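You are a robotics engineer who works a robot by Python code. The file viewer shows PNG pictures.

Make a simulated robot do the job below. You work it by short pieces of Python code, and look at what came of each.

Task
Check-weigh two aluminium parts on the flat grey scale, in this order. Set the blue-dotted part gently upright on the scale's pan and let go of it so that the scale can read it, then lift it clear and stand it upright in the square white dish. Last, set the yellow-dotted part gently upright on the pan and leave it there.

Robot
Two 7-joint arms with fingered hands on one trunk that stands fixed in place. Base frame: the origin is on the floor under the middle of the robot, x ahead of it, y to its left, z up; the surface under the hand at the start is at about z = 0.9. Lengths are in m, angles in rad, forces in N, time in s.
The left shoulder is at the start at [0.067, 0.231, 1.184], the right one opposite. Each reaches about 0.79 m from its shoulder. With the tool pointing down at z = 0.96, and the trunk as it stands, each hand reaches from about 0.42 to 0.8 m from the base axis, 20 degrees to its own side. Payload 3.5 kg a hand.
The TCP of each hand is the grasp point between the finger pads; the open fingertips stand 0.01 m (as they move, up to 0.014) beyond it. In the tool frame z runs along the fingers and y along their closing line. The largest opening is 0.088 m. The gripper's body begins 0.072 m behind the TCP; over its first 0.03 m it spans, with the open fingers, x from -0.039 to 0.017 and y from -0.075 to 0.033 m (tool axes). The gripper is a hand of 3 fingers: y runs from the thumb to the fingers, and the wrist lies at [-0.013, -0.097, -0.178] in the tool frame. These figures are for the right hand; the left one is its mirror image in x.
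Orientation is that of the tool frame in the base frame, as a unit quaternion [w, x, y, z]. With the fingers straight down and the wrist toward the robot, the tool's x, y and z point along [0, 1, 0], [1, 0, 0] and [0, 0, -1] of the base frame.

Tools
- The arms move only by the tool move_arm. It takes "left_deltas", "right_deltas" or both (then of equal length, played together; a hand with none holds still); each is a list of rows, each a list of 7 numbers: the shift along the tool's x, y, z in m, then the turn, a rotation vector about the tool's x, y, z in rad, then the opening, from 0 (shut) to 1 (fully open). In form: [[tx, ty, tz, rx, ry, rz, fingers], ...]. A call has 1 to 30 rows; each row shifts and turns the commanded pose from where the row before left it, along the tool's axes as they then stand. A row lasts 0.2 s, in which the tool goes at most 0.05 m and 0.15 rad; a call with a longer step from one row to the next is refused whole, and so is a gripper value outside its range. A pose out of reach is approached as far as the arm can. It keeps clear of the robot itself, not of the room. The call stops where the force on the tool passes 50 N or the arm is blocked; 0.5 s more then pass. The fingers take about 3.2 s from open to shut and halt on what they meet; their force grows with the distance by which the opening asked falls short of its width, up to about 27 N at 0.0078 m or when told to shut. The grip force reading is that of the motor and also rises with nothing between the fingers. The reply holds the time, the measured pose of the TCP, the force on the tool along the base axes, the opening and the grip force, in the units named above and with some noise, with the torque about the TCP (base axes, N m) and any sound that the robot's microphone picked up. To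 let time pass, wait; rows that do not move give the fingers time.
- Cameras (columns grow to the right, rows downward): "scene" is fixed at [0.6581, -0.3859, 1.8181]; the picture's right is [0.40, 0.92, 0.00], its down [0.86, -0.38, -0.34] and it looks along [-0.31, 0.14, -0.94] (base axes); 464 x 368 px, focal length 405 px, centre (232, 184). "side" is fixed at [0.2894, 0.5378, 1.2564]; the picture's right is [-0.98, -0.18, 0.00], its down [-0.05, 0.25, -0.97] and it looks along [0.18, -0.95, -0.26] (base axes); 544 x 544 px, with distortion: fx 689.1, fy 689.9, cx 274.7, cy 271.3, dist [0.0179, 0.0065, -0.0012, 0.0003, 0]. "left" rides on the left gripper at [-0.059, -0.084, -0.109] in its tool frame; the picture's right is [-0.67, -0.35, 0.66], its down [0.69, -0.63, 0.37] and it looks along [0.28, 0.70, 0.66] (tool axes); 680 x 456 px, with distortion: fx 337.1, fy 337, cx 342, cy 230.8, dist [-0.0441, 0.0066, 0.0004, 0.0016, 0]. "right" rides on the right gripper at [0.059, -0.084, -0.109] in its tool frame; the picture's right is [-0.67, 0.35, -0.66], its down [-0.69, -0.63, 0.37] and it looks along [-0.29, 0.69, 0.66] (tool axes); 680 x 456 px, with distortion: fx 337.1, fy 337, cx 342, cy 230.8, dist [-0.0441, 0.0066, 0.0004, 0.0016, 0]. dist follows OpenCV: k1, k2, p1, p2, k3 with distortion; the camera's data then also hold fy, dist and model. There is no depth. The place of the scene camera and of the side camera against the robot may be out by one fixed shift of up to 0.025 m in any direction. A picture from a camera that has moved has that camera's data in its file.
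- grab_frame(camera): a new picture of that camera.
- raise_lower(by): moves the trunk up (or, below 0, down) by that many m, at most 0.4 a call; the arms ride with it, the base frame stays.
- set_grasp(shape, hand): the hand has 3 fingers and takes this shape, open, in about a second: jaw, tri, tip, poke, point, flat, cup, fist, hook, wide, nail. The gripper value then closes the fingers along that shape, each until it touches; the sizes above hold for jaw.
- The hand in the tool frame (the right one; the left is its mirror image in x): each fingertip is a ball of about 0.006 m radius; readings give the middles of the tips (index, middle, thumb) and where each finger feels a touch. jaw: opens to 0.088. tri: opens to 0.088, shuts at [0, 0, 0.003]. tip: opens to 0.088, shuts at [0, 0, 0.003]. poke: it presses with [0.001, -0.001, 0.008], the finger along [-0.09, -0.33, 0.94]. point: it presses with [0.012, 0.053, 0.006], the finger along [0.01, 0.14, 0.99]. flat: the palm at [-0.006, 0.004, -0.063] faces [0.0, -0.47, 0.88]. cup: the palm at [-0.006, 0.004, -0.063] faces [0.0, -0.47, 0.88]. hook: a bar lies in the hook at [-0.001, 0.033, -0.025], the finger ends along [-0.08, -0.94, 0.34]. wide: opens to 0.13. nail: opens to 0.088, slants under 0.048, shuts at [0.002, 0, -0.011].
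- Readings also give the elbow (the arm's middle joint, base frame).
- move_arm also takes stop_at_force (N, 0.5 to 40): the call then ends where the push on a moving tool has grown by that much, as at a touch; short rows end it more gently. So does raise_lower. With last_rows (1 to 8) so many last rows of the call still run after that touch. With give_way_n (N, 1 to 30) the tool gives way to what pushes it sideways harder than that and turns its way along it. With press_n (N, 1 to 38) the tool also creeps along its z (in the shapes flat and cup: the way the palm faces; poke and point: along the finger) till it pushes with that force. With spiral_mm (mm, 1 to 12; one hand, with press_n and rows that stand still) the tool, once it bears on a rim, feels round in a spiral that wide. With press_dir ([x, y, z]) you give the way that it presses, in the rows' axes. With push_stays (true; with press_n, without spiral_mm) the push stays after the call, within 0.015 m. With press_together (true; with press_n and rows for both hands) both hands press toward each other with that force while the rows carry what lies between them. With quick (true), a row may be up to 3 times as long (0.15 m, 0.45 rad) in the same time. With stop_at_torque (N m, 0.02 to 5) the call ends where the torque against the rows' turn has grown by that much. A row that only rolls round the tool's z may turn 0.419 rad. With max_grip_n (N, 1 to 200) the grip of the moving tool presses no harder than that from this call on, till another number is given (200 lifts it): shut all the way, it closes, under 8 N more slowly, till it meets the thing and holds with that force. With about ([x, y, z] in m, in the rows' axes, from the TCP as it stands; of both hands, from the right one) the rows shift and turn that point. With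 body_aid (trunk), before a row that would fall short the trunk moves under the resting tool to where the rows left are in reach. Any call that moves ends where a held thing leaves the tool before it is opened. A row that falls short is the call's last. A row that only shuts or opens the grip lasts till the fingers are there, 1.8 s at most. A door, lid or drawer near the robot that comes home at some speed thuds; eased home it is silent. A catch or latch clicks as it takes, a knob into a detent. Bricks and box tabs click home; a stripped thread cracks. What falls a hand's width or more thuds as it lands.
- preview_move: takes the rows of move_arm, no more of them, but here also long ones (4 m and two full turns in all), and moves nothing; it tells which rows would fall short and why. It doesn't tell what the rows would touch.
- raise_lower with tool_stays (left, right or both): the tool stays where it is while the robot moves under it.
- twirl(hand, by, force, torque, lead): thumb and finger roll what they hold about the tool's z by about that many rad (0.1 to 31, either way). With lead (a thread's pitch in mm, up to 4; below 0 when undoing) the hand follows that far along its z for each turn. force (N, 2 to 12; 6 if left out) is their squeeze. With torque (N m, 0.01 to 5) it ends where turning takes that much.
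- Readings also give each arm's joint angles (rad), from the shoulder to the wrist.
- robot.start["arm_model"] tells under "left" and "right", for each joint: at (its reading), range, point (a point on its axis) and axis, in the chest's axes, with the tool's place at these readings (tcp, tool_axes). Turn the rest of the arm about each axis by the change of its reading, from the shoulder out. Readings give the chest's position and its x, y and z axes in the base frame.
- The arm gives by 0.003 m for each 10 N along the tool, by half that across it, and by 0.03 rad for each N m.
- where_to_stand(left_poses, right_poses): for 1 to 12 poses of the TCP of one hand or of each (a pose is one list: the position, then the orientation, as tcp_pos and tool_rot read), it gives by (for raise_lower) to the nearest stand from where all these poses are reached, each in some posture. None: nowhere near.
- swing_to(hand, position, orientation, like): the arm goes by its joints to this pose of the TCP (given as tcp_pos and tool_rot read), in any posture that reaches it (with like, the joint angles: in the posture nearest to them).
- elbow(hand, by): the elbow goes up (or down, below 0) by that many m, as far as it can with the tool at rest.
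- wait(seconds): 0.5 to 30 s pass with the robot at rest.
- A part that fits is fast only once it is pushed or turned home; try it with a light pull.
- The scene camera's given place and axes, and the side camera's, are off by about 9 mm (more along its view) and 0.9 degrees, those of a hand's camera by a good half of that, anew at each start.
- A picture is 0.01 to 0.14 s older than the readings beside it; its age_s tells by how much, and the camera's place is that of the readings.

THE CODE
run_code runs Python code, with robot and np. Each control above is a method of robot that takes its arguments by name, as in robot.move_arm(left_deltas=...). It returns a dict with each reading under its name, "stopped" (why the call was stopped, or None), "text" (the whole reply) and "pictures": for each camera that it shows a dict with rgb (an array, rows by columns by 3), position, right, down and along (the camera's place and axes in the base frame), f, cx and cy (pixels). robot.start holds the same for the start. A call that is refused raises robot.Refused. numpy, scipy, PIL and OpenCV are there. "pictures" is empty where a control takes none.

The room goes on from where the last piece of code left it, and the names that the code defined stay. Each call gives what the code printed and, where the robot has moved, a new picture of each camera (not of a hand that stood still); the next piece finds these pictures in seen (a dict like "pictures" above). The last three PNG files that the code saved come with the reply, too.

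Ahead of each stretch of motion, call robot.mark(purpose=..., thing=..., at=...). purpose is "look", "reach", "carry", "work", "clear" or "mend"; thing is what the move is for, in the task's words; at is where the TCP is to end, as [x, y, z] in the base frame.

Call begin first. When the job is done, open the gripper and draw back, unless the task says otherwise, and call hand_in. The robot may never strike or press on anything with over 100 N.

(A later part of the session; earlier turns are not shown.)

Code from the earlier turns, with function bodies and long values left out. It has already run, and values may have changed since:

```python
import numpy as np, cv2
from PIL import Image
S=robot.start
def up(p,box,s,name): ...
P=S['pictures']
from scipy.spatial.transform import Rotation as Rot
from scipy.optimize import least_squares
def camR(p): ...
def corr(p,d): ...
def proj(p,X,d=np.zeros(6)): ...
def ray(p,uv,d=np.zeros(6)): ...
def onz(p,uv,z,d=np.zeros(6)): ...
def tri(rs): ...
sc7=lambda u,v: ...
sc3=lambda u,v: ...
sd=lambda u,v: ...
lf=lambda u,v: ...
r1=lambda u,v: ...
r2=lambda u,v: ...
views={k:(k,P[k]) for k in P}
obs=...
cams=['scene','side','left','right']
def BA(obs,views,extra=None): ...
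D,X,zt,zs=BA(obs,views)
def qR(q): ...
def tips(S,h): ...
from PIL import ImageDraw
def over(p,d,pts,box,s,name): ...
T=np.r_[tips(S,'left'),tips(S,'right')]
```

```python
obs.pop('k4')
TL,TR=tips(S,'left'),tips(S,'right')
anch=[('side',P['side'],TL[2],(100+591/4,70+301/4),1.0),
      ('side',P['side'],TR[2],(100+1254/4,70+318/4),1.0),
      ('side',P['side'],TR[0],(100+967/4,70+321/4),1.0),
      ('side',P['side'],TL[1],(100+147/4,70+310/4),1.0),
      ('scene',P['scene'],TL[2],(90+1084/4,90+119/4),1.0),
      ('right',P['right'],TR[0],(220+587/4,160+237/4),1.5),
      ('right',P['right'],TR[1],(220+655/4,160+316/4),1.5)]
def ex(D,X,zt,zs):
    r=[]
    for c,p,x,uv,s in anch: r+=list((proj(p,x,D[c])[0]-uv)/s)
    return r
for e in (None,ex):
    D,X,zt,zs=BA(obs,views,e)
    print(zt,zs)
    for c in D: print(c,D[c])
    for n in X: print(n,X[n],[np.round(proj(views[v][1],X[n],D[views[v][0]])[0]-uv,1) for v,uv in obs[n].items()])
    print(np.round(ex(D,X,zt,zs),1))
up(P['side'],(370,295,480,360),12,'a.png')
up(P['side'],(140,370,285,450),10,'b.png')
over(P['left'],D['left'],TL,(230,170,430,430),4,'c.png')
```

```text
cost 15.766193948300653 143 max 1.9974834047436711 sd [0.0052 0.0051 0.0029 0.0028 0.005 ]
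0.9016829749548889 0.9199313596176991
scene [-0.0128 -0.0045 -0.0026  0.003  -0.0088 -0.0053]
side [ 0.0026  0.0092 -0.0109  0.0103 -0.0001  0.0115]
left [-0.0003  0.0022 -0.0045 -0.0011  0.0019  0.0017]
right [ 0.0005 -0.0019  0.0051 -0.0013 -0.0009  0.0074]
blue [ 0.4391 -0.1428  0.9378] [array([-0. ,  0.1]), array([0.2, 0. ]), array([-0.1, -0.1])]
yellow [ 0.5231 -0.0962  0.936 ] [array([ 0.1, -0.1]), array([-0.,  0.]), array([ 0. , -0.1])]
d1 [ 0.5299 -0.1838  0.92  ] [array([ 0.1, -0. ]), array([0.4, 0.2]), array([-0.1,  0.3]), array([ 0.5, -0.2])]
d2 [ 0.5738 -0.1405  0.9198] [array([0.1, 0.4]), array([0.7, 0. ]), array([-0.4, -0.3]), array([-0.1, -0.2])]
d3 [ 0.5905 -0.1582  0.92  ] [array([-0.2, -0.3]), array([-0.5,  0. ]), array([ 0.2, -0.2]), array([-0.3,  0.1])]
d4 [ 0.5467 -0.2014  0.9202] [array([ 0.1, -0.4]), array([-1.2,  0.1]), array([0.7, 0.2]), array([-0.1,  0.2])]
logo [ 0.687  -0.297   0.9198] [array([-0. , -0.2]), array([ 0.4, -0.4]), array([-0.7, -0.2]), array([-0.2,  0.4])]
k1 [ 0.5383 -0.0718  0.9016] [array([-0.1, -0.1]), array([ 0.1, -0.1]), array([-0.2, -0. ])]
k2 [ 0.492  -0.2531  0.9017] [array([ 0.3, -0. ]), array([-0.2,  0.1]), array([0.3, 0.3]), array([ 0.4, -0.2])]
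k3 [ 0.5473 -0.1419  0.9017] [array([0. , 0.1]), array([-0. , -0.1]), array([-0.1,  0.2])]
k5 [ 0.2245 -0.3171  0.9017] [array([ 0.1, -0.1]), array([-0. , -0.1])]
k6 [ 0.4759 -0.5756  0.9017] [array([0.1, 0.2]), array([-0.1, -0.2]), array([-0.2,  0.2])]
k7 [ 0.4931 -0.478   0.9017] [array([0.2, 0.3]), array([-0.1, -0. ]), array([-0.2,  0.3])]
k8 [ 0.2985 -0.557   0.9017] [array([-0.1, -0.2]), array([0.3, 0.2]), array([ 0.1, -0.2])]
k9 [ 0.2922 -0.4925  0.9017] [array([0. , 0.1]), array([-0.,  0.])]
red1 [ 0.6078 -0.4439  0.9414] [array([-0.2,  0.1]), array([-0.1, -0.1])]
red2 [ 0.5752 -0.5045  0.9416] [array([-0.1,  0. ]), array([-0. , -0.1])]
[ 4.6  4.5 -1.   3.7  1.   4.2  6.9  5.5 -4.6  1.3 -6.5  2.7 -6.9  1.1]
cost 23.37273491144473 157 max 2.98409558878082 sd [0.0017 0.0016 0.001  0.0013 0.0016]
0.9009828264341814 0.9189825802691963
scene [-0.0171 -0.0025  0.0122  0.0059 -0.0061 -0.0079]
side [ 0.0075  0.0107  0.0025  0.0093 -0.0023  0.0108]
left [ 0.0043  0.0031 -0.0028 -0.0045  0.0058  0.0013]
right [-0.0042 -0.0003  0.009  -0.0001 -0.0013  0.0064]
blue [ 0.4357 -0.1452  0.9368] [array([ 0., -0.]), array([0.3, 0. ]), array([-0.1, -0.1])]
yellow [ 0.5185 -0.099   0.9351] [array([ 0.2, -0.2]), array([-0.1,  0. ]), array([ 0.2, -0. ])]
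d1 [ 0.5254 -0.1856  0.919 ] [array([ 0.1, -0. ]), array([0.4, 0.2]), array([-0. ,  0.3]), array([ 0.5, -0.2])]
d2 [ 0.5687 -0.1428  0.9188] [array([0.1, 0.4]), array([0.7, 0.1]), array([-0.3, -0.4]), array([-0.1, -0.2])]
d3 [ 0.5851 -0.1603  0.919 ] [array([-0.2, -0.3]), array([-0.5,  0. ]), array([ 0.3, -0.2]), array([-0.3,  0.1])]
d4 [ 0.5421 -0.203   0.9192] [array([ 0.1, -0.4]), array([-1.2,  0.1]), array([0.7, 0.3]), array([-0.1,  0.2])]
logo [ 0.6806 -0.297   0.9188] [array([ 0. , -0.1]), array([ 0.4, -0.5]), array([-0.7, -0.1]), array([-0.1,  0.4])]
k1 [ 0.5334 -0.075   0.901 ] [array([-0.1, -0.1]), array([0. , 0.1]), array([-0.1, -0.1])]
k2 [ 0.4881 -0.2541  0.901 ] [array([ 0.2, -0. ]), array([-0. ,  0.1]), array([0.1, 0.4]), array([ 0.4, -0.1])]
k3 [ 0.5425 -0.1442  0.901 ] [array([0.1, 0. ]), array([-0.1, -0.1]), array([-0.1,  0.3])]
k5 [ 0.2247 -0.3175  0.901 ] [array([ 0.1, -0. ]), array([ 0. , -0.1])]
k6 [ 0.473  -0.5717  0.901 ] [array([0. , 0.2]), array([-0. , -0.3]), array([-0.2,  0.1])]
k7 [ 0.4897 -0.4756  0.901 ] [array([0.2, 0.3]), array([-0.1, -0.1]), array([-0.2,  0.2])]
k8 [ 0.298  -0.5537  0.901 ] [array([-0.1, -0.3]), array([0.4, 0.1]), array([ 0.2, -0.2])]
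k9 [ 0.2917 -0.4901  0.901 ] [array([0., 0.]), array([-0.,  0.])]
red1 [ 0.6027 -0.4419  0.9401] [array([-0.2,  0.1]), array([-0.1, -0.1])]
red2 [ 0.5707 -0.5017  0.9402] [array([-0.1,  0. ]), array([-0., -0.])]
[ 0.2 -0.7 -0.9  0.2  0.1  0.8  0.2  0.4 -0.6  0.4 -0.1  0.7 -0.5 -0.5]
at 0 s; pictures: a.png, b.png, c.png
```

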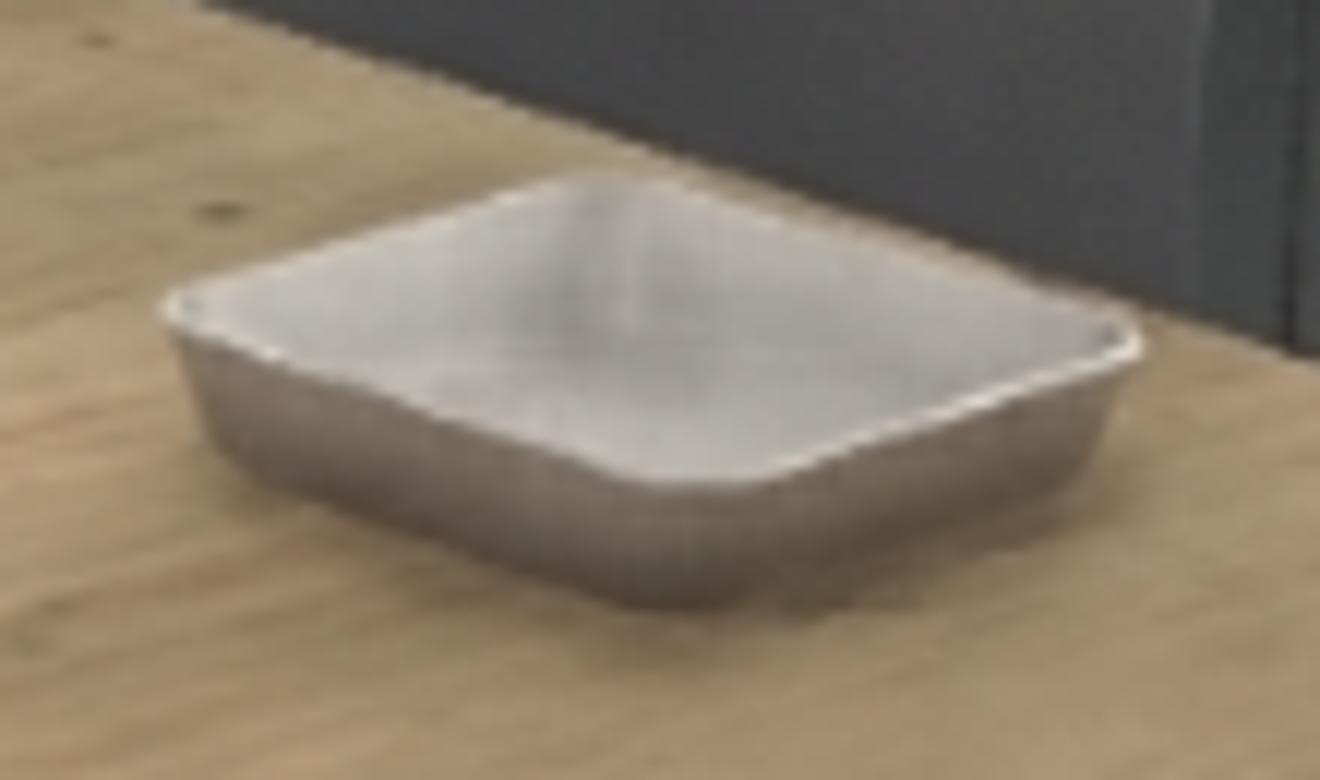

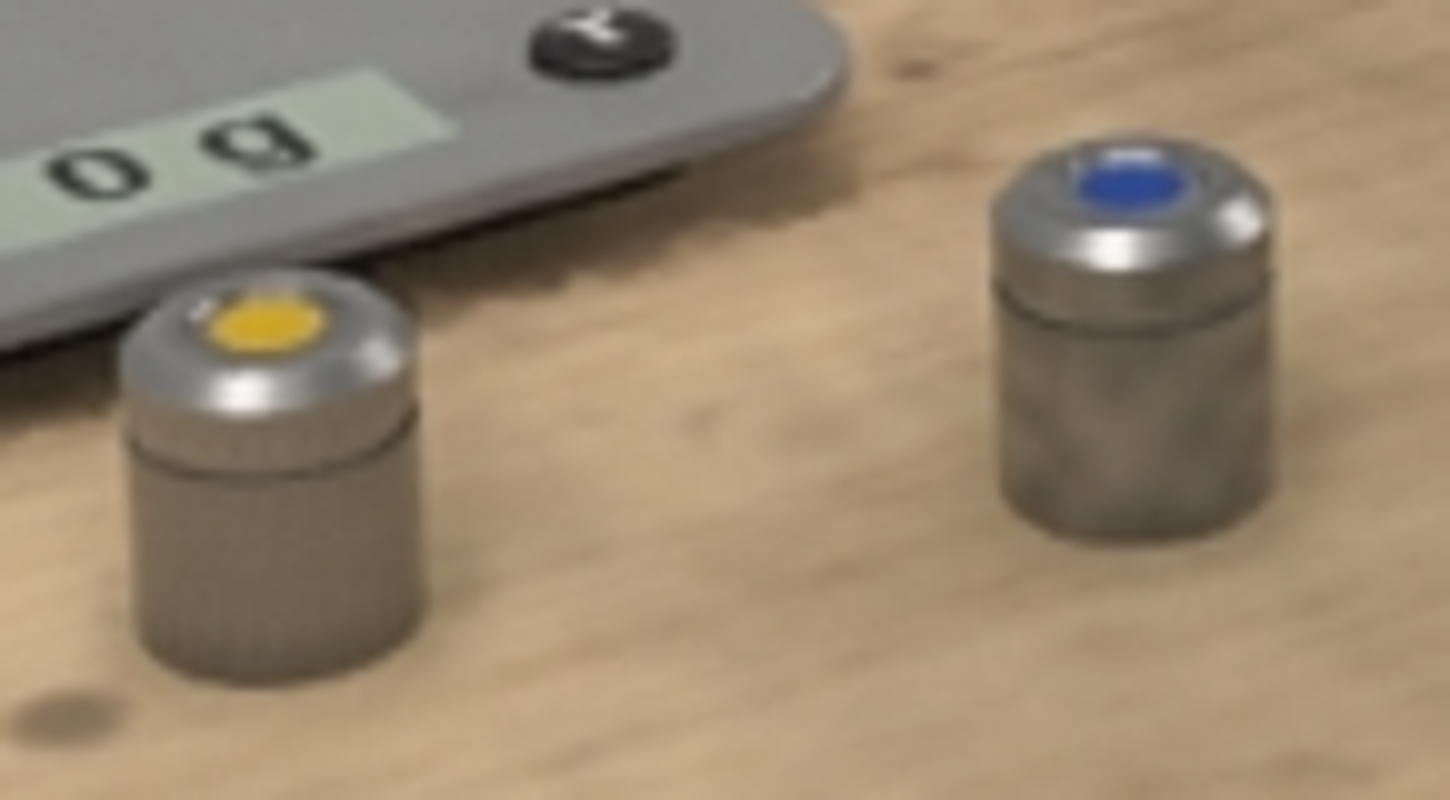

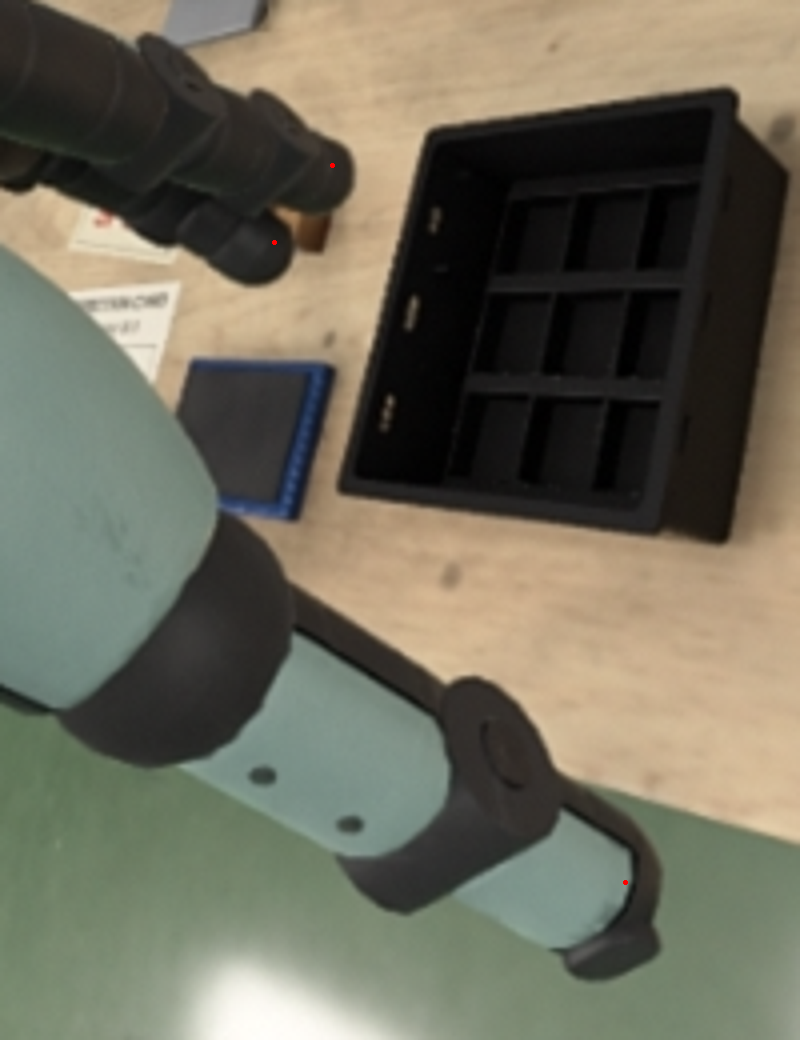

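```python
anch+=[('left',P['left'],TL[0],(230+313/4,170+173/4),1.5),('left',P['left'],TL[1],(230+254/4,170+244/4),1.5)]
D,X,zt,zs=BA(obs,views,ex)
print(zt,zs,X['blue'],X['yellow'])
for c in D: print(c,D[c])
s12=lambda u,v:(370+u/12,295+v/12)
# dish rim corners
for a,b in [(s12(1138,340),sc3(415,470)),(s12(690,482),sc3(508,496)),(s12(163,312),sc3(470,593))]:
    print(tri([ray(P['side'],a,D['side']),ray(P['scene'],b,D['scene'])]))
for z in (0.917,0.92):
    cs=[onz(P['side'],s12(*a),z,D['side']) for a in [(1138,340),(690,482),(163,312),(610,175)]]
    print(z,np.array(cs),np.mean(cs,0))
    cs=[onz(P['scene'],sc3(*a),z,D['scene']) for a in [(415,470),(508,496),(470,593)]]
    print(np.array(cs),(cs[0]+cs[2])/2)
    print([onz(P['right'],r2(*a),z,D['right']) for a in [(45,700),(557,573)]])
cs=np.array([onz(P['scene'],sc7(*a),zs,D['scene']) for a in [(345,432),(822,602),(630,1277),(120,1068)]]);print('scale',cs,cs.mean(0))
for n,w in(('blue',28.4),('yellow',29.8)):
    c,R=corr(P['side'],D['side']); print(n,w/689.1*((X[n]-c)@R)[2])
# lamp
print('lamp',tri([ray(P['side'],(318,104),D['side']),ray(P['scene'],(37,243),D['scene'])]))
print('lamptop',tri([ray(P['side'],(304,30),D['side']),ray(P['scene'],(-5,251),D['scene'])]))
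print('bin',[tri([ray(P['side'],sd(*a),D['side']),ray(P['scene'],sc3(*b),D['scene'])]) for a,b in [((535,185),(690,930)),((781,140),(495,846)),((445,145),(630,1087))]])
print('table corner',onz(P['scene'],sc3(417,333),zt,D['scene']),onz(P['scene'],sc3(1390,686),zt,D['scene']))
```

```text
cost 25.08414626129953 161 max 3.0836865120539962 sd [0.0016 0.0016 0.0009 0.001  0.0016]
0.9011580902698143 0.9190584297377279 [ 0.4358 -0.1465  0.937 ] [ 0.5185 -0.1005  0.9351]
scene [-0.0155 -0.004   0.0138  0.004  -0.0085 -0.0063]
side [ 0.0067  0.0099  0.0046  0.0087 -0.0011  0.0102]
left [ 0.0071  0.0027 -0.0022 -0.0031  0.0037  0.002 ]
right [-0.0043 -0.0006  0.0093 -0.0021 -0.0006  0.0064]
[ 0.188  -0.4503  0.9223]
[ 0.241  -0.3898  0.9233]
[ 0.3035 -0.4446  0.9222]
0.917 [[ 0.1855 -0.4678  0.917 ]
 [ 0.2411 -0.4067  0.917 ]
 [ 0.3037 -0.4607  0.917 ]
 [ 0.2477 -0.5266  0.917 ]] [ 0.2445 -0.4654  0.917 ]
[[ 0.1862 -0.4505  0.917 ]
 [ 0.2371 -0.3899  0.917 ]
 [ 0.3017 -0.4448  0.917 ]] [ 0.2439 -0.4477  0.917 ]
[array([ 0.241 , -0.3893,  0.917 ]), array([ 0.3036, -0.4466,  0.917 ])]
0.92 [[ 0.1864 -0.4586  0.92  ]
 [ 0.2414 -0.3981  0.92  ]
 [ 0.3035 -0.4516  0.92  ]
 [ 0.2481 -0.5169  0.92  ]] [ 0.2448 -0.4563  0.92  ]
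[[ 0.1877 -0.4503  0.92  ]
 [ 0.2384 -0.3899  0.92  ]
 [ 0.3028 -0.4447  0.92  ]] [ 0.2453 -0.4475  0.92  ]
[array([ 0.241 , -0.3894,  0.92  ]), array([ 0.3031, -0.4462,  0.92  ])]
scale [[ 0.4871 -0.2197  0.9191]
 [ 0.5951 -0.1064  0.9191]
 [ 0.7447 -0.2519  0.9191]
 [ 0.6344 -0.3639  0.9191]] [ 0.6153 -0.2355  0.9191]
blue 0.031001665210474955
yellow 0.031291304826705814
lamp [ 0.4209 -0.6087  1.2318]
lamptop [ 0.4494 -0.6154  1.3438]
bin [array([ 0.5992, -0.3877,  0.9709]), array([ 0.4976, -0.4869,  0.9713]), array([ 0.6716, -0.4597,  0.9693])]
table corner [ 0.0574 -0.4089  0.9012] [0.6437 0.1722 0.9012]
at 0 s; pictures: none, as the robot has not moved
```

```python
def Rdown(psi):
    c,s=np.cos(np.radians(psi)),np.sin(np.radians(psi))
    return np.array([[-s,c,0],[c,s,0],[0,0,-1.]]).T
def pose(r,h): return np.array(r[h+'_tcp_pos'],float),qR(r[h+'_tool_rot'])
def to_rows(p,R,poses):
    rows=[]
    for q,Q,g in poses:
        rows.append([float(a) for a in np.r_[R.T@(q-p),Rot.from_matrix(R.T@Q).as_rotvec(),g]]); p,R=q,Q
    return rows
def curve(p,R,ctrl,R1,g0,g1,step=0.035,n=None):
    from math import comb
    C=np.array([p]+[np.array(c,float) for c in ctrl]);m=len(C)-1
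    t=np.linspace(0,1,400)
    B=sum(comb(m,i)*(t**i*(1-t)**(m-i))[:,None]*C[i] for i in range(m+1))
    L=np.r_[0,np.cumsum(np.linalg.norm(np.diff(B,axis=0),axis=1))]
    w=Rot.from_matrix(R.T@R1).as_rotvec()
    if n is None: n=max(3,int(np.ceil(1.57*max(L[-1]/step,np.linalg.norm(w)/0.12))))
    out=[]
    for k in range(1,n+1):
        s=(1-np.cos(np.pi*k/n))/2
        out.append((np.array([np.interp(s*L[-1],L,B[:,j]) for j in range(3)]),R@Rot.from_rotvec(w*s).as_matrix(),g0+(g1-g0)*min(1,k/n*1.3)))
    return out
def show(r,h):
    print('t',r['clock'],'stopped',r['stopped'])
    for k in r:
        if k.startswith(h) or 'sound' in k or 'chest pos' in k: print('  ',k,r[k])
blue=X['blue'].copy();yel=X['yellow'].copy();pan=np.array([0.620,-0.240,zs]);dish=np.array([0.245,-0.4475,zt])
p,R=pose(S,'right')
A=lambda q,z:np.array([q[0],q[1],z])
for ps in (20,):
    W=[(A(blue,.975),Rdown(ps),.7),(A(blue,.926),Rdown(ps),.7),(A(blue,.99),Rdown(ps),.7),(A(pan,.99),Rdown(ps),.7),(A(pan,.944),Rdown(ps),.7),(A(pan,1.02),Rdown(ps),.7),(A(dish,1.0),Rdown(0),.7),(A(dish,.926),Rdown(0),.7),(A(dish,1.05),Rdown(0),.7)]
    print(robot.preview_move(right_deltas=to_rows(p,R,W))['text'])
p,R=pose(S,'left')
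for ps in (-20,-40):
    W=[(A(yel,.975),Rdown(ps),.7),(A(yel,.926),Rdown(ps),.7),(A(yel,.99),Rdown(ps),.7),(A(pan,.99),Rdown(ps),.7),(A(pan,.944),Rdown(ps),.7),(A(pan,1.05),Rdown(ps),.7)]
    print(robot.preview_move(left_deltas=to_rows(p,R,W))['text'])
```

```text
every row is in reach
right fingertips at the last pose, as now bent (base frame): [[0.293, -0.441, 1.05], [0.294, -0.455, 1.049], [0.194, -0.446, 1.051]]
left hand would fall short: row 4, 5, 6 (row 4: the arm would meet the robot's body; short by 0.047 m and 0.0 rad; no clear posture reaches the last pose from here; with body_aid the robot looks for a place from which the rows are in reach)
left fingertips at the last pose, as now bent (base frame): [[0.662, -0.26, 1.049], [0.668, -0.247, 1.048], [0.571, -0.221, 1.05]]
left hand would fall short: row 4, 5, 6 (row 4: the arm is stretched; short by 0.04 m and 0.0 rad; no clear posture reaches the last pose from here; with body_aid the robot looks for a place from which the rows are in reach)
left fingertips at the last pose, as now bent (base frame): [[0.652, -0.274, 1.049], [0.662, -0.263, 1.048], [0.58, -0.206, 1.05]]
at 0 s; pictures: scene, side
```

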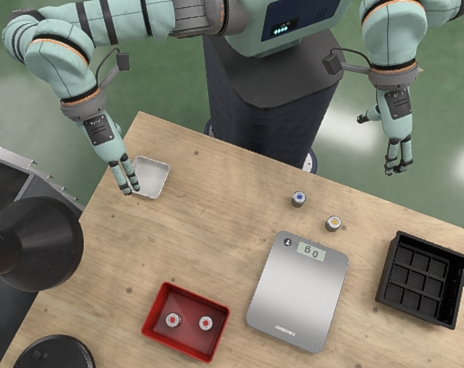

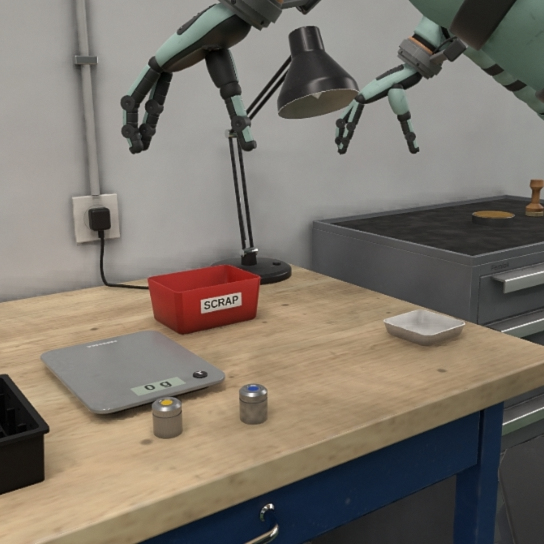

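```python
p,R=pose(S,'right')
for ps,py in ((20,20),(20,35),(30,30)):
    W=[(A(blue,.975),Rdown(ps),.7),(A(blue,.926),Rdown(ps),.7),(A(blue,.99),Rdown(ps),.7),(A(pan,.99),Rdown(ps),.7),(A(pan,.944),Rdown(ps),.7),(A(pan,1.02),Rdown(ps),.7),(A(dish,1.0),Rdown(0),.7),(A(dish,.926),Rdown(0),.7),(A(dish,1.0),Rdown(0),.7),
    (A(yel,.985),Rdown(py),.7),(A(yel,.925),Rdown(py),.7),(A(yel,.985),Rdown(py),.7),(A(pan,.985),Rdown(py),.7),(A(pan,.944),Rdown(py),.7),(A(pan,1.06),Rdown(py),.7)]
    print(robot.preview_move(right_deltas=to_rows(p,R,W))['text'])
W=curve(p,R,[[0.35,-0.37,1.10],A(blue,1.04),A(blue,0.97)],Rdown(20),1,0.7,step=0.045)
print(len(W),robot.preview_move(right_deltas=to_rows(p,R,W))['text'])
```

```text
right hand would fall short: row 10, 11, 12, 13, 14, 15 (row 10: joint 1, 4 at its end (1 is at the shoulder); short by 0.382 m and 0.314 rad; another posture of the arm reaches the last pose; with body_aid the robot looks for a place from which the rows are in reach)
right fingertips at the last pose, as now bent (base frame): [[0.663, -0.218, 1.06], [0.669, -0.231, 1.059], [0.572, -0.256, 1.061]]
right hand would fall short: row 10, 11, 12, 13, 14, 15 (row 10: joint 1, 2 at its end (1 is at the shoulder); short by 0.059 m and 0.087 rad; another posture of the arm reaches the last pose; with body_aid the robot looks for a place from which the rows are in reach)
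right fingertips at the last pose, as now bent (base frame): [[0.656, -0.207, 1.06], [0.665, -0.218, 1.059], [0.578, -0.268, 1.061]]
right hand would fall short: row 10, 11, 12, 13, 14, 15 (row 10: joint 1, 4 at its end (1 is at the shoulder); short by 0.357 m and 0.419 rad; another posture of the arm reaches the last pose; with body_aid the robot looks for a place from which the rows are in reach)
right fingertips at the last pose, as now bent (base frame): [[0.659, -0.211, 1.06], [0.667, -0.222, 1.059], [0.576, -0.264, 1.061]]
14 every row is in reach
right fingertips at the last pose, as now bent (base frame): [[0.479, -0.124, 0.97], [0.485, -0.137, 0.969], [0.388, -0.163, 0.971]]
at 0 s; pictures: scene, side
```

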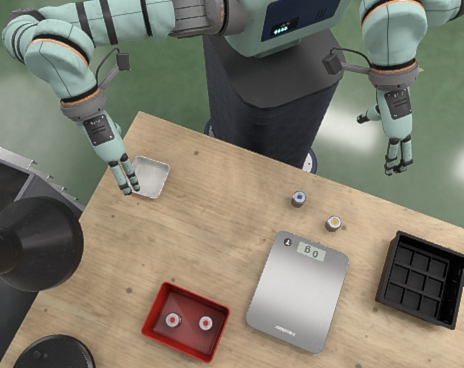

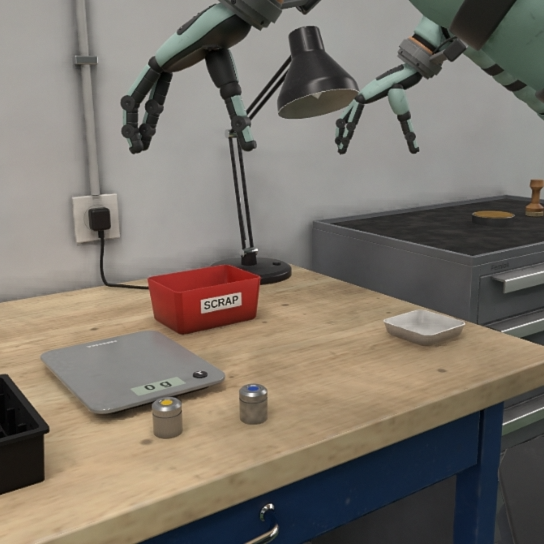

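```python
p,R=pose(S,'right')
for ps,pd,py in ((20,-20,20),(20,-40,20),(20,-60,10),(0,-30,0),(0,-45,0),(10,-30,10),(20,20,20),(20,-30,30)):
    W=[(A(blue,.975),Rdown(ps),.7),(A(blue,.926),Rdown(ps),.7),(A(blue,.99),Rdown(ps),.7),(A(pan,.99),Rdown(ps),.7),(A(pan,.944),Rdown(ps),.7),(A(pan,1.02),Rdown(ps),.7),(A(dish,1.0),Rdown(pd),.7),(A(dish,.926),Rdown(pd),.7),(A(dish,1.0),Rdown(pd),.7),
    (A(yel,.975),Rdown(py),.7),(A(yel,.925),Rdown(py),.7),(A(yel,.985),Rdown(py),.7),(A(pan,.985),Rdown(py),.7),(A(pan,.944),Rdown(py),.7),(A(pan,1.06),Rdown(py),.7)]
    print(ps,pd,py,robot.preview_move(right_deltas=to_rows(p,R,W))['text'].split('\n')[0])
```

```text
20 -20 20 right hand would fall short: row 7, 8, 9, 10, 11, 12, 13, 14, 15 (row 7: joint 1, 4 at its end (1 is at the shoulder); short by 0.056 m and 0.087 rad; another posture of the arm reaches the last pose; with body_aid the robot looks for a place from which the rows are in reach)
20 -40 20 right hand would fall short: row 7, 8, 9, 10, 11, 12, 13, 14, 15 (row 7: joint 1, 4 at its end (1 is at the shoulder); short by 0.082 m and 0.209 rad; another posture of the arm reaches the last pose; with body_aid the robot looks for a place from which the rows are in reach)
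20 -60 10 right hand would fall short: row 7, 8, 9, 10, 11, 12, 13, 14, 15 (row 7: joint 1, 4 at its end (1 is at the shoulder); short by 0.088 m and 0.279 rad; another posture of the arm reaches the last pose; with body_aid the robot looks for a place from which the rows are in reach)
0 -30 0 right hand would fall short: row 7, 8, 9, 10, 11, 12, 13, 14, 15 (row 7: joint 1, 4 at its end (1 is at the shoulder); short by 0.079 m and 0.087 rad; another posture of the arm reaches the last pose; with body_aid the robot looks for a place from which the rows are in reach)
0 -45 0 right hand would fall short: row 7, 8, 9, 10, 11, 12, 13, 14, 15 (row 7: joint 1, 4 at its end (1 is at the shoulder); short by 0.087 m and 0.157 rad; another posture of the arm reaches the last pose; with body_aid the robot looks for a place from which the rows are in reach)
10 -30 10 right hand would fall short: row 7, 8, 9, 10, 11, 12, 13, 14, 15 (row 7: joint 1, 4 at its end (1 is at the shoulder); short by 0.077 m and 0.122 rad; another posture of the arm reaches the last pose; with body_aid the robot looks for a place from which the rows are in reach)
20 20 20 every row is in reach
20 -30 30 right hand would fall short: row 7, 8, 9, 10, 11, 12, 13, 14, 15 (row 7: joint 1, 4 at its end (1 is at the shoulder); short by 0.075 m and 0.157 rad; another posture of the arm reaches the last pose; with body_aid the robot looks for a place from which the rows are in reach)
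at 0 s; pictures: scene, side
```

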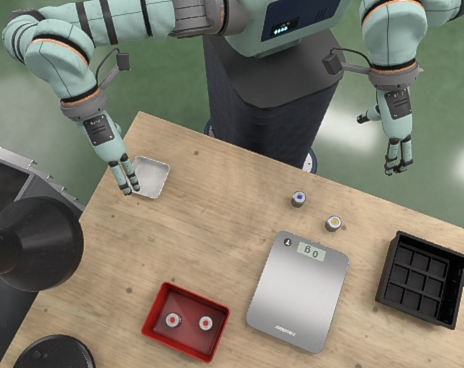

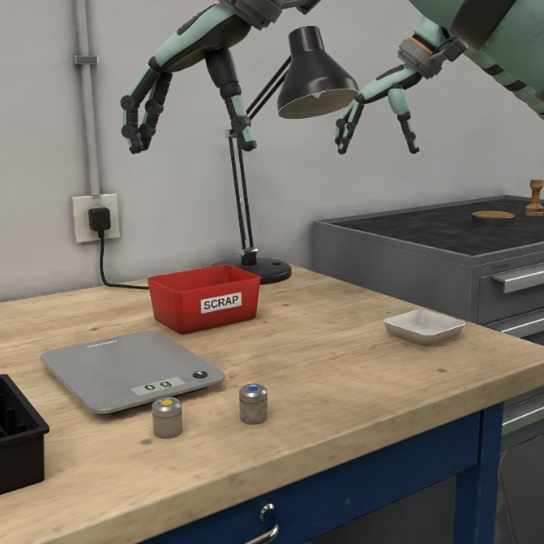

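```python
p,R=pose(S,'right')
ok={}
for ps in (20,25,30,40):
    W=curve(p,R,[[0.35,-0.37,1.10],A(blue,1.04),A(blue,0.965)],Rdown(ps),1,0.7,step=0.045)
    W+=[(A(q,z),Rdown(ps),.7) for q,z in [(blue,.926),(blue,.98),(pan,.98),(pan,.944),(pan,1.0),(dish,1.0),(dish,.926),(dish,.99),(yel,.97),(yel,.925),(yel,.98),(pan,.98),(pan,.944),(pan,1.06)]]
    t=robot.preview_move(right_deltas=to_rows(p,R,W))['text'].split('\n')[0];print(ps,t);ok[ps]=t.startswith('every')
PSI=30 if ok[30] and ok[25] else 20
if ok[PSI]:
    RD=Rdown(PSI)
    W=curve(p,R,[[0.35,-0.37,1.10],A(blue,1.04),A(blue,0.965)],RD,1,0.7,step=0.045)
    robot.mark(purpose='reach',thing='blue-dotted part',at=A(blue,0.926).tolist())
    r=robot.move_arm(right_deltas=to_rows(p,R,W));show(r,'right');cmd=W[-1]
```

```text
20 right hand would fall short: row 16, 17, 18, 19, 20, 24, 25, 26, 27, 28, 29 (row 16: joint 1, 2 at its end (1 is at the shoulder); short by 0.031 m and 0.0 rad; another posture of the arm reaches the last pose; with body_aid the robot looks for a place from which the rows are in reach)
25 right hand would fall short: row 16, 18, 19, 20, 24, 25, 26, 27, 28, 29 (row 16: joint 1, 2 at its end (1 is at the shoulder); short by 0.024 m and 0.0 rad; another posture of the arm reaches the last pose; with body_aid the robot looks for a place from which the rows are in reach)
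30 right hand would fall short: row 16, 18, 19, 20, 24, 25, 26, 27, 28, 29 (row 16: joint 1, 2 at its end (1 is at the shoulder); short by 0.017 m and 0.0 rad; another posture of the arm reaches the last pose; with body_aid the robot looks for a place from which the rows are in reach)
40 right hand would fall short: row 16, 18, 19, 20, 21, 24, 25, 26, 27, 28, 29 (row 16: joint 1, 2 at its end (1 is at the shoulder); short by 0.009 m and 0.0 rad; another posture of the arm reaches the last pose; with body_aid the robot looks for a place from which the rows are in reach)
at 0 s; pictures: scene, side
```

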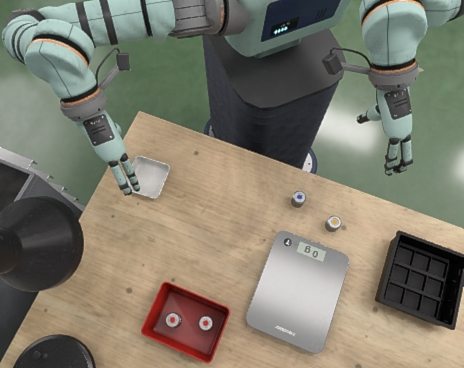

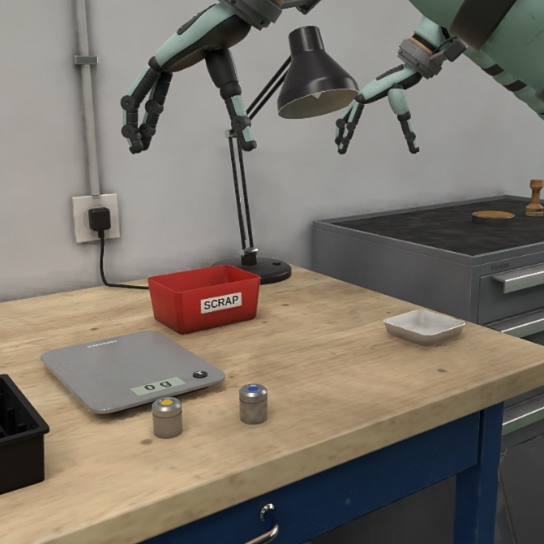

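```python
AM=S['arm_model']['right']
CP=np.array(S['chest position']);CA=np.array(S['chest axes']).T
lo,hi=np.array(AM['range']).T
def fk(q,CP=CP,CA=CA,AM=AM):
    Rm=np.eye(3);t=np.zeros(3);pts=[]
    for i in range(7):
        a=np.array(AM['axis'][i]);a=a/np.linalg.norm(a);pt=np.array(AM['point'][i])
        pts.append(CP+CA@(Rm@pt+t))
        Ri=Rot.from_rotvec(a*(q[i]-AM['at'][i])).as_matrix()
        t=t+Rm@(pt-Ri@pt);Rm=Rm@Ri
    return CP+CA@(Rm@np.array(AM['tcp'])+t),CA@Rm@np.array(AM['tool_axes']).T,np.array(pts)
print(fk(AM['at']))
rng=np.random.default_rng(0)
def ik(pt,Rt,q0):
    def f(q):
        a,B,_=fk(q);return np.r_[a-pt,0.3*Rot.from_matrix(B.T@Rt).as_rotvec()]
    o=least_squares(f,np.clip(q0,lo+1e-3,hi-1e-3),bounds=(lo,hi),max_nfev=60);return o.x,o.cost<1e-7
for nm,pt in (('blue',A(blue,.926)),('pan',A(pan,.945)),('dish',A(dish,.926))):
    sol=[]
    for k in range(50):
        q,o=ik(pt,Rdown(20),rng.uniform(lo,hi))
        if o and q[4]>0 or o and q[5]<0: sol.append((min((q-lo).min(),(hi-q).min()),q))
    sol.sort(key=lambda a:a[1][0]);print(nm)
    for m,q in sol: print('  ',round(m,2),q.round(2),fk(q)[2][3].round(2))
```

```text
(array([ 0.3181, -0.4581,  1.1747]), array([[-0.0019,  1.    ,  0.0011],
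       [ 1.    ,  0.0019, -0.0019],
       [-0.0019,  0.0011, -1.    ]]), array([[ 0.0484, -0.1728,  1.1564],
       [ 0.0379, -0.2392,  1.161 ],
       [ 0.0195, -0.3276,  1.1623],
       [-0.0014, -0.5382,  1.1836],
       [ 0.0732, -0.5349,  1.2438],
       [ 0.2211, -0.4707,  1.3524],
       [ 0.2542, -0.4707,  1.3086]]))
blue
   0.24 [ 0.45 -0.07  0.    2.27  1.07 -2.52  0.83] [ 0.17 -0.21  0.88]
   0.06 [ 0.47 -0.34  0.15  2.27  2.01  2.5   1.69] [ 0.16 -0.13  0.89]
   0.03 [ 0.48 -0.37  0.17  2.27  0.8  -2.49  0.48] [ 0.16 -0.12  0.9 ]
   0.04 [ 0.52  0.46 -0.28  2.27  2.82  2.23  2.74] [ 0.2  -0.35  0.91]
   0.24 [ 0.56  0.58 -0.36  2.28  1.28 -2.12  1.25] [ 0.21 -0.38  0.94]
   0.23 [ 0.67  0.82 -0.54  2.28  1.28 -1.89  1.35] [ 0.23 -0.43  0.99]
   0.22 [ 0.81  0.99 -0.73  2.29  1.26 -1.7   1.43] [ 0.24 -0.45  1.04]
   0.22 [ 0.9   1.05 -0.83  2.3   1.24 -1.61  1.46] [ 0.25 -0.46  1.07]
   0.22 [ 0.91  1.06 -0.85  2.3   1.24 -1.6   1.47] [ 0.25 -0.46  1.07]
   0.21 [ 1.14  1.17 -1.13  2.3   1.19 -1.41  1.55] [ 0.26 -0.46  1.13]
   0.21 [ 1.21  1.2  -1.21  2.31  1.17 -1.36  1.58] [ 0.27 -0.46  1.14]
   0.2 [ 1.3   1.21 -1.32  2.31  1.15 -1.3   1.61] [ 0.27 -0.46  1.16]
   0.2 [ 1.4   1.23 -1.44  2.31  1.12 -1.24  1.65] [ 0.27 -0.46  1.18]
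   0.2 [ 1.54  1.23 -1.61  2.31  1.08 -1.16  1.7 ] [ 0.28 -0.45  1.21]
   0.21 [ 1.74  1.21 -1.84  2.31  1.01 -1.05  1.79] [ 0.29 -0.44  1.24]
   0.0 [ 2.32  0.86 -2.56  2.29  0.51 -0.66  2.46] [ 0.3  -0.32  1.36]
pan
   0.87 [ 0.86  0.47 -0.03  1.48  1.18 -1.85  0.51] [ 0.29 -0.34  0.98]
   0.75 [ 0.87  0.35  0.11  1.48  1.09 -1.93  0.45] [ 0.29 -0.31  0.97]
   0.71 [ 0.87  0.31  0.16  1.48  1.05 -1.96  0.42] [ 0.29 -0.29  0.97]
   0.08 [0.89 0.21 0.27 1.48 2.78 2.01 2.16] [ 0.29 -0.27  0.97]
   1.03 [ 0.89  0.67 -0.26  1.48  1.3  -1.67  0.59] [ 0.29 -0.38  1.01]
   1.03 [ 0.98  0.86 -0.55  1.49  1.4  -1.44  0.65] [ 0.29 -0.42  1.06]
   0.39 [ 0.99 -0.01  0.57  1.49  0.71 -2.07  0.13] [ 0.3  -0.2   0.97]
   0.31 [ 1.04 -0.09  0.7   1.49  0.59 -2.07  0.03] [ 0.3  -0.18  0.98]
   0.11 [ 1.37 -0.29  1.27  1.5   2.02  1.9   1.49] [ 0.32 -0.11  1.05]
   0.91 [ 1.61  1.14 -1.66  1.5   1.65 -0.74  0.69] [ 0.3  -0.43  1.21]
   0.09 [ 1.64 -0.32  1.69  1.5  -0.22 -1.7  -0.72] [ 0.33 -0.09  1.11]
   0.76 [ 1.71  1.13 -1.81  1.5   1.69 -0.65  0.67] [ 0.3  -0.42  1.23]
   0.49 [ 1.88  1.08 -2.08  1.5   1.78 -0.48  0.62] [ 0.31 -0.4   1.26]
   0.44 [ 1.9   1.06 -2.13  1.5   1.81 -0.45  0.61] [ 0.31 -0.4   1.27]
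   0.19 [ 1.93 -0.21  2.18  1.5   1.77  1.4   1.3 ] [ 0.34 -0.09  1.19]
   0.0 [ 2.13 -0.02  2.57  1.49 -0.9  -1.09 -1.3 ] [ 0.34 -0.12  1.25]
dish
   0.03 [-1.12  1.17  0.87  2.3   1.84 -0.85 -0.12] [-0.12 -0.5   1.17]
   0.2 [-0.88  1.    0.83  2.31  1.84 -1.15 -0.02] [-0.13 -0.48  1.1 ]
   0.18 [-0.31  0.55  0.94  2.34  2.02 -2.11  0.27] [-0.06 -0.41  0.93]
   0.17 [-0.27  0.51  0.96  2.34  2.06 -2.2   0.31] [-0.05 -0.41  0.92]
   0.16 [-0.06  0.38  1.06  2.35  2.31 -2.7   0.59] [ 0.01 -0.37  0.89]
   0.0 [-0.02  0.35  1.09  2.35  2.43 -2.86  0.71] [ 0.02 -0.37  0.88]
   0.15 [ 0.45  2.42 -1.38  2.36 -2.11 -0.32 -2.48] [ 0.03 -0.46  1.36]
   0.15 [ 0.53  2.41 -1.43  2.36  0.77  0.29  0.61] [ 0.02 -0.47  1.35]
   0.15 [ 0.53  2.41 -1.44  2.36  0.76  0.28  0.62] [ 0.02 -0.47  1.35]
   0.15 [ 0.62  2.41 -1.5   2.36  0.61  0.25  0.76] [ 0.01 -0.47  1.35]
   0.15 [ 0.65  2.41 -1.52  2.36 -2.46 -0.24 -2.21] [ 0.01 -0.47  1.35]
   0.03 [ 0.8   2.41 -1.62  2.36 -2.84 -0.2  -1.88] [-0.01 -0.47  1.34]
   0.13 [ 1.15  2.44 -1.86  2.36  2.5  -0.25 -0.98] [-0.04 -0.48  1.31]
   0.0 [ 1.59  0.43  2.12  2.34  0.15 -2.86 -1.5 ] [ 0.37 -0.3   1.15]
   0.02 [ 1.59  0.43  2.13  2.34  0.72  2.85 -0.94] [ 0.37 -0.3   1.15]
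   0.02 [ 1.59  0.43  2.13  2.34  0.13 -2.84 -1.52] [ 0.37 -0.3   1.15]
   0.05 [ 1.6   0.44  2.13  2.34  0.1  -2.81 -1.55] [ 0.37 -0.3   1.15]
   0.13 [ 1.62  0.45  2.14  2.34  0.8   2.73 -0.85] [ 0.37 -0.3   1.16]
   0.17 [ 1.65  0.47  2.15  2.34  0.87  2.63 -0.78] [ 0.37 -0.3   1.17]
   0.19 [ 2.01  0.75  2.28  2.33  1.18  1.87 -0.42] [ 0.33 -0.35  1.28]
   0.11 [ 2.85  1.31  2.17  2.29  1.29  0.75 -0.07] [ 0.14 -0.45  1.39]
   0.0 [ 2.97  1.35  2.12  2.28 -1.53 -0.65 -2.83] [ 0.12 -0.45  1.39]
at 0 s; pictures: none, as the robot has not moved
```

```python
p,R=pose(S,'right')
rest=[(blue,.926),(blue,.98),(pan,.98),(pan,.944),(pan,.99),(dish,.975),(dish,.926),(dish,.975),(yel,.97),(yel,.925),(yel,.98),(pan,.98),(pan,.944),(pan,1.06)]
cands={'a':[[0.34,-0.40,1.06],A(blue,1.01),A(blue,0.965)],'b':[[0.32,-0.44,1.02],A(blue,1.0),A(blue,0.965)],'c':[[0.378,-0.30,1.07],A(blue,0.99),A(blue,0.965)]}
for nm,c in cands.items():
  for ps in (20,30):
    W=curve(p,R,c,Rdown(ps),1,0.7,step=0.045);n=len(W)
    W+=[(A(q,z),Rdown(ps),.7) for q,z in rest]
    print(nm,ps,n,robot.preview_move(right_deltas=to_rows(p,R,W[:30]))['text'].split('\n')[0])
q0=np.array(S['right_joint angles']);q1,_=ik(A(blue,.975),Rdown(20),np.array([0.9,1.05,-0.83,2.3,1.24,-1.61,1.46]));print(q1)
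for s in np.linspace(0,1,9):
    a,B,pts=fk(q0+(q1-q0)*s);print(a,B[:,2],pts[3])
```

```text
a 20 14 right hand would fall short: row 15, 16, 17, 18, 19, 20, 23, 24, 25, 26, 27, 28 (row 15: joint 1, 2 at its end (1 is at the shoulder); short by 0.032 m and 0.0 rad; another posture of the arm reaches the last pose; with body_aid the robot looks for a place from which the rows are in reach)
a 30 14 right hand would fall short: row 15, 17, 18, 19, 20, 23, 24, 25, 26, 27, 28 (row 15: joint 1, 2 at its end (1 is at the shoulder); short by 0.017 m and 0.0 rad; another posture of the arm reaches the last pose; with body_aid the robot looks for a place from which the rows are in reach)
b 20 15 right hand would fall short: row 16, 17, 18, 19, 20, 21, 24, 25, 26, 27, 28, 29 (row 16: joint 1, 2 at its end (1 is at the shoulder); short by 0.031 m and 0.0 rad; another posture of the arm reaches the last pose; with body_aid the robot looks for a place from which the rows are in reach)
b 30 15 right hand would fall short: row 16, 18, 19, 20, 21, 24, 25, 26, 27, 28, 29 (row 16: joint 1, 2 at its end (1 is at the shoulder); short by 0.017 m and 0.0 rad; another posture of the arm reaches the last pose; with body_aid the robot looks for a place from which the rows are in reach)
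c 20 14 right hand would fall short: row 15, 16, 17, 18, 19, 20, 23, 24, 25, 26, 27, 28 (row 15: joint 1, 2 at its end (1 is at the shoulder); short by 0.031 m and 0.0 rad; another posture of the arm reaches the last pose; with body_aid the robot looks for a place from which the rows are in reach)
c 30 14 right hand would fall short: row 15, 17, 18, 19, 20, 23, 24, 25, 26, 27, 28 (row 15: joint 1, 2 at its end (1 is at the shoulder); short by 0.017 m and 0.0 rad; another posture of the arm reaches the last pose; with body_aid the robot looks for a place from which the rows are in reach)
[ 1.0138  1.1008 -0.7884  2.3225  1.4289 -1.6884  1.5091]
[ 0.3181 -0.4579  1.1748] [ 0.0014 -0.0018 -1.    ] [-0.0014 -0.5383  1.1836]
[ 0.3378 -0.4537  1.1334] [-0.0183  0.056  -0.9983] [ 0.0141 -0.541   1.1539]
[ 0.3614 -0.4353  1.094 ] [-0.0371  0.1054 -0.9937] [ 0.0374 -0.5409  1.1263]
[ 0.3866 -0.4029  1.0595] [-0.0548  0.1397 -0.9887] [ 0.0677 -0.5373  1.1029]
[ 0.4102 -0.3586  1.0316] [-0.069   0.1541 -0.9856] [ 0.1036 -0.5297  1.0856]
[ 0.4288 -0.3058  1.0107] [-0.0755  0.1463 -0.9864] [ 0.1432 -0.5179  1.076 ]
[ 0.4397 -0.2493  0.9959] [-0.0692  0.1162 -0.9908] [ 0.1843 -0.5021  1.0752]
[ 0.4418 -0.1944  0.9848] [-0.0452  0.0662 -0.9968] [ 0.2244 -0.4827  1.0835]
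[ 0.4361 -0.1466  0.975 ] [-0.0004  0.0003 -1.    ] [ 0.2612 -0.4602  1.1008]
at 0 s; pictures: scene, side
```

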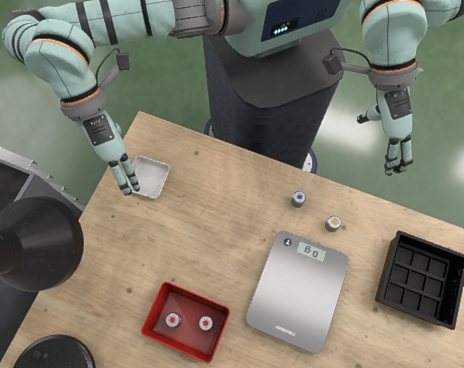

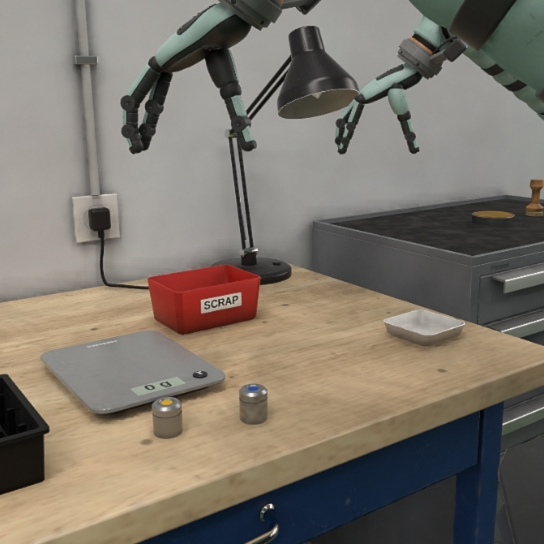

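```python
PSI=20;RD=Rdown(PSI)
def quat(R):
    x,y,z,w=Rot.from_matrix(R).as_quat();return [float(w),float(x),float(y),float(z)]
q1,_=ik(A(blue,.985),RD,np.array([0.85,1.0,-0.7,2.3,1.3,-1.7,1.46]));print(q1,fk(q1)[2][3])
robot.mark(purpose='reach',thing='blue-dotted part',at=A(blue,0.985).tolist())
r=robot.swing_to(hand='right',position=A(blue,.985).tolist(),orientation=quat(RD),like=q1.tolist());show(r,'right')
```

```text
[ 0.9829  1.0624 -0.7064  2.3229  1.4815 -1.7758  1.5117] [ 0.2625 -0.4556  1.0898]
t 3.5 stopped None
   right_tcp_pos [0.4348, -0.1455, 0.9852]
   right_tool_rot [0.001, 0.574, 0.819, -0.001]
   right_contact_force [-0.5, 0.5, 0.0]
   right_wrist_torque [-0.01, 0.04, 0.03]
   right_gripper_width 0.088
   right_grasp_force 0.1
   right_shape jaw
   right_fingertips [[0.0052, 0.0492, 0.0023], [-0.009, 0.0505, 0.0036], [0.0, -0.0492, 0.0007]]
   right_joint angles [0.981, 1.049, -0.689, 2.334, 1.499, -1.815, 1.532]
   right_elbow [0.264, -0.4551, 1.0881]
   chest position [0.0111, -0.001, 1.1589]
at 4 s; pictures: scene, right, side
```

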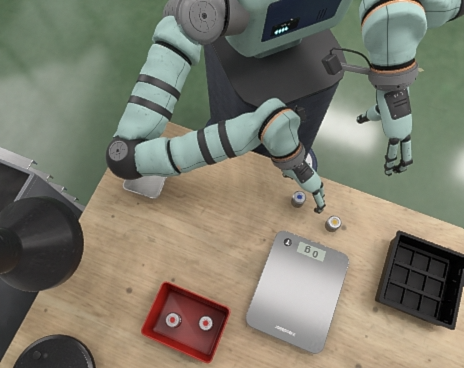

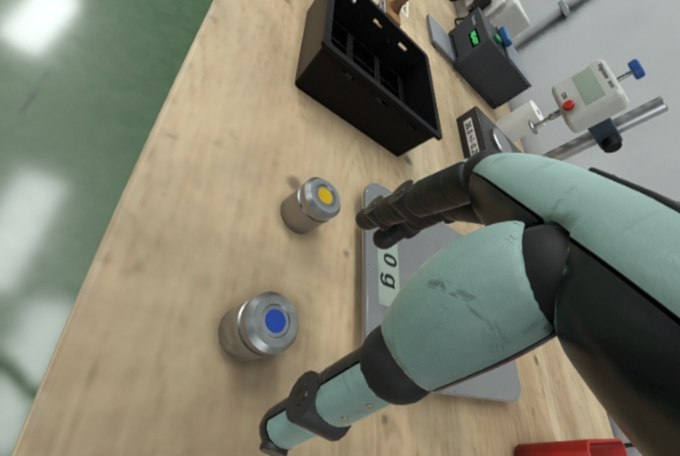

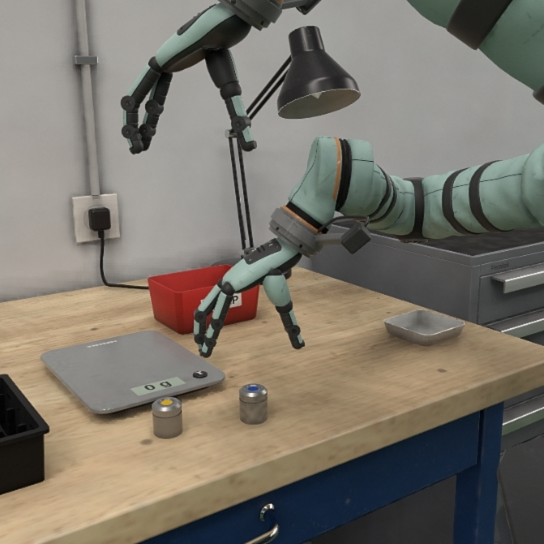

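```python
def dot(p,col,near,rad=30):
    hsv=cv2.cvtColor(p['rgb'],cv2.COLOR_RGB2HSV).astype(int)
    m=((hsv[...,0]>100)&(hsv[...,0]<130)&(hsv[...,1]>110)) if col=='blue' else ((hsv[...,0]>17)&(hsv[...,0]<35)&(hsv[...,1]>130)&(hsv[...,2]>110))
    v,u=np.nonzero(m);k=np.hypot(u-near[0],v-near[1])<rad
    return (u[k].mean()+.5,v[k].mean()+.5)
V1=dict(seen);R1=r
for n in('blue','yellow'):
    pr=proj(V1['right'],X[n],D['right'])[0];uv=dot(V1['right'],n,pr)
    print(n,pr,uv,onz(V1['right'],uv,X[n][2],D['right']),X[n])
    obs[n]['r1']=uv
views['r1']=('right',V1['right'])
over(V1['side'],D['side'],list(tips(r,'right'))+[X['blue']],(180,310,320,430),8,'a.png')
over(V1['right'],D['right'],list(X.values()),(200,160,420,380),5,'b.png')
p,R=pose(r,'right')
print(robot.preview_move(right_deltas=to_rows(p,R,[(A(q,z),RD,.7) for q,z in rest]))['text'])
```

```text
blue [282.9218 322.3926] (np.float64(275.4396325459318), np.float64(320.9278215223097)) [ 0.4327 -0.1435  0.937 ] [ 0.4358 -0.1465  0.937 ]
yellow [328.7978 198.4326] (np.float64(325.36805555555554), np.float64(195.71527777777777)) [ 0.5169 -0.0978  0.9351] [ 0.5185 -0.1005  0.9351]
every row is in reach
right fingertips at the last pose, as now bent (base frame): [[0.666, -0.219, 1.057], [0.671, -0.232, 1.056], [0.574, -0.258, 1.058]]
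at 4 s; pictures: scene, side, a.png, b.png
```

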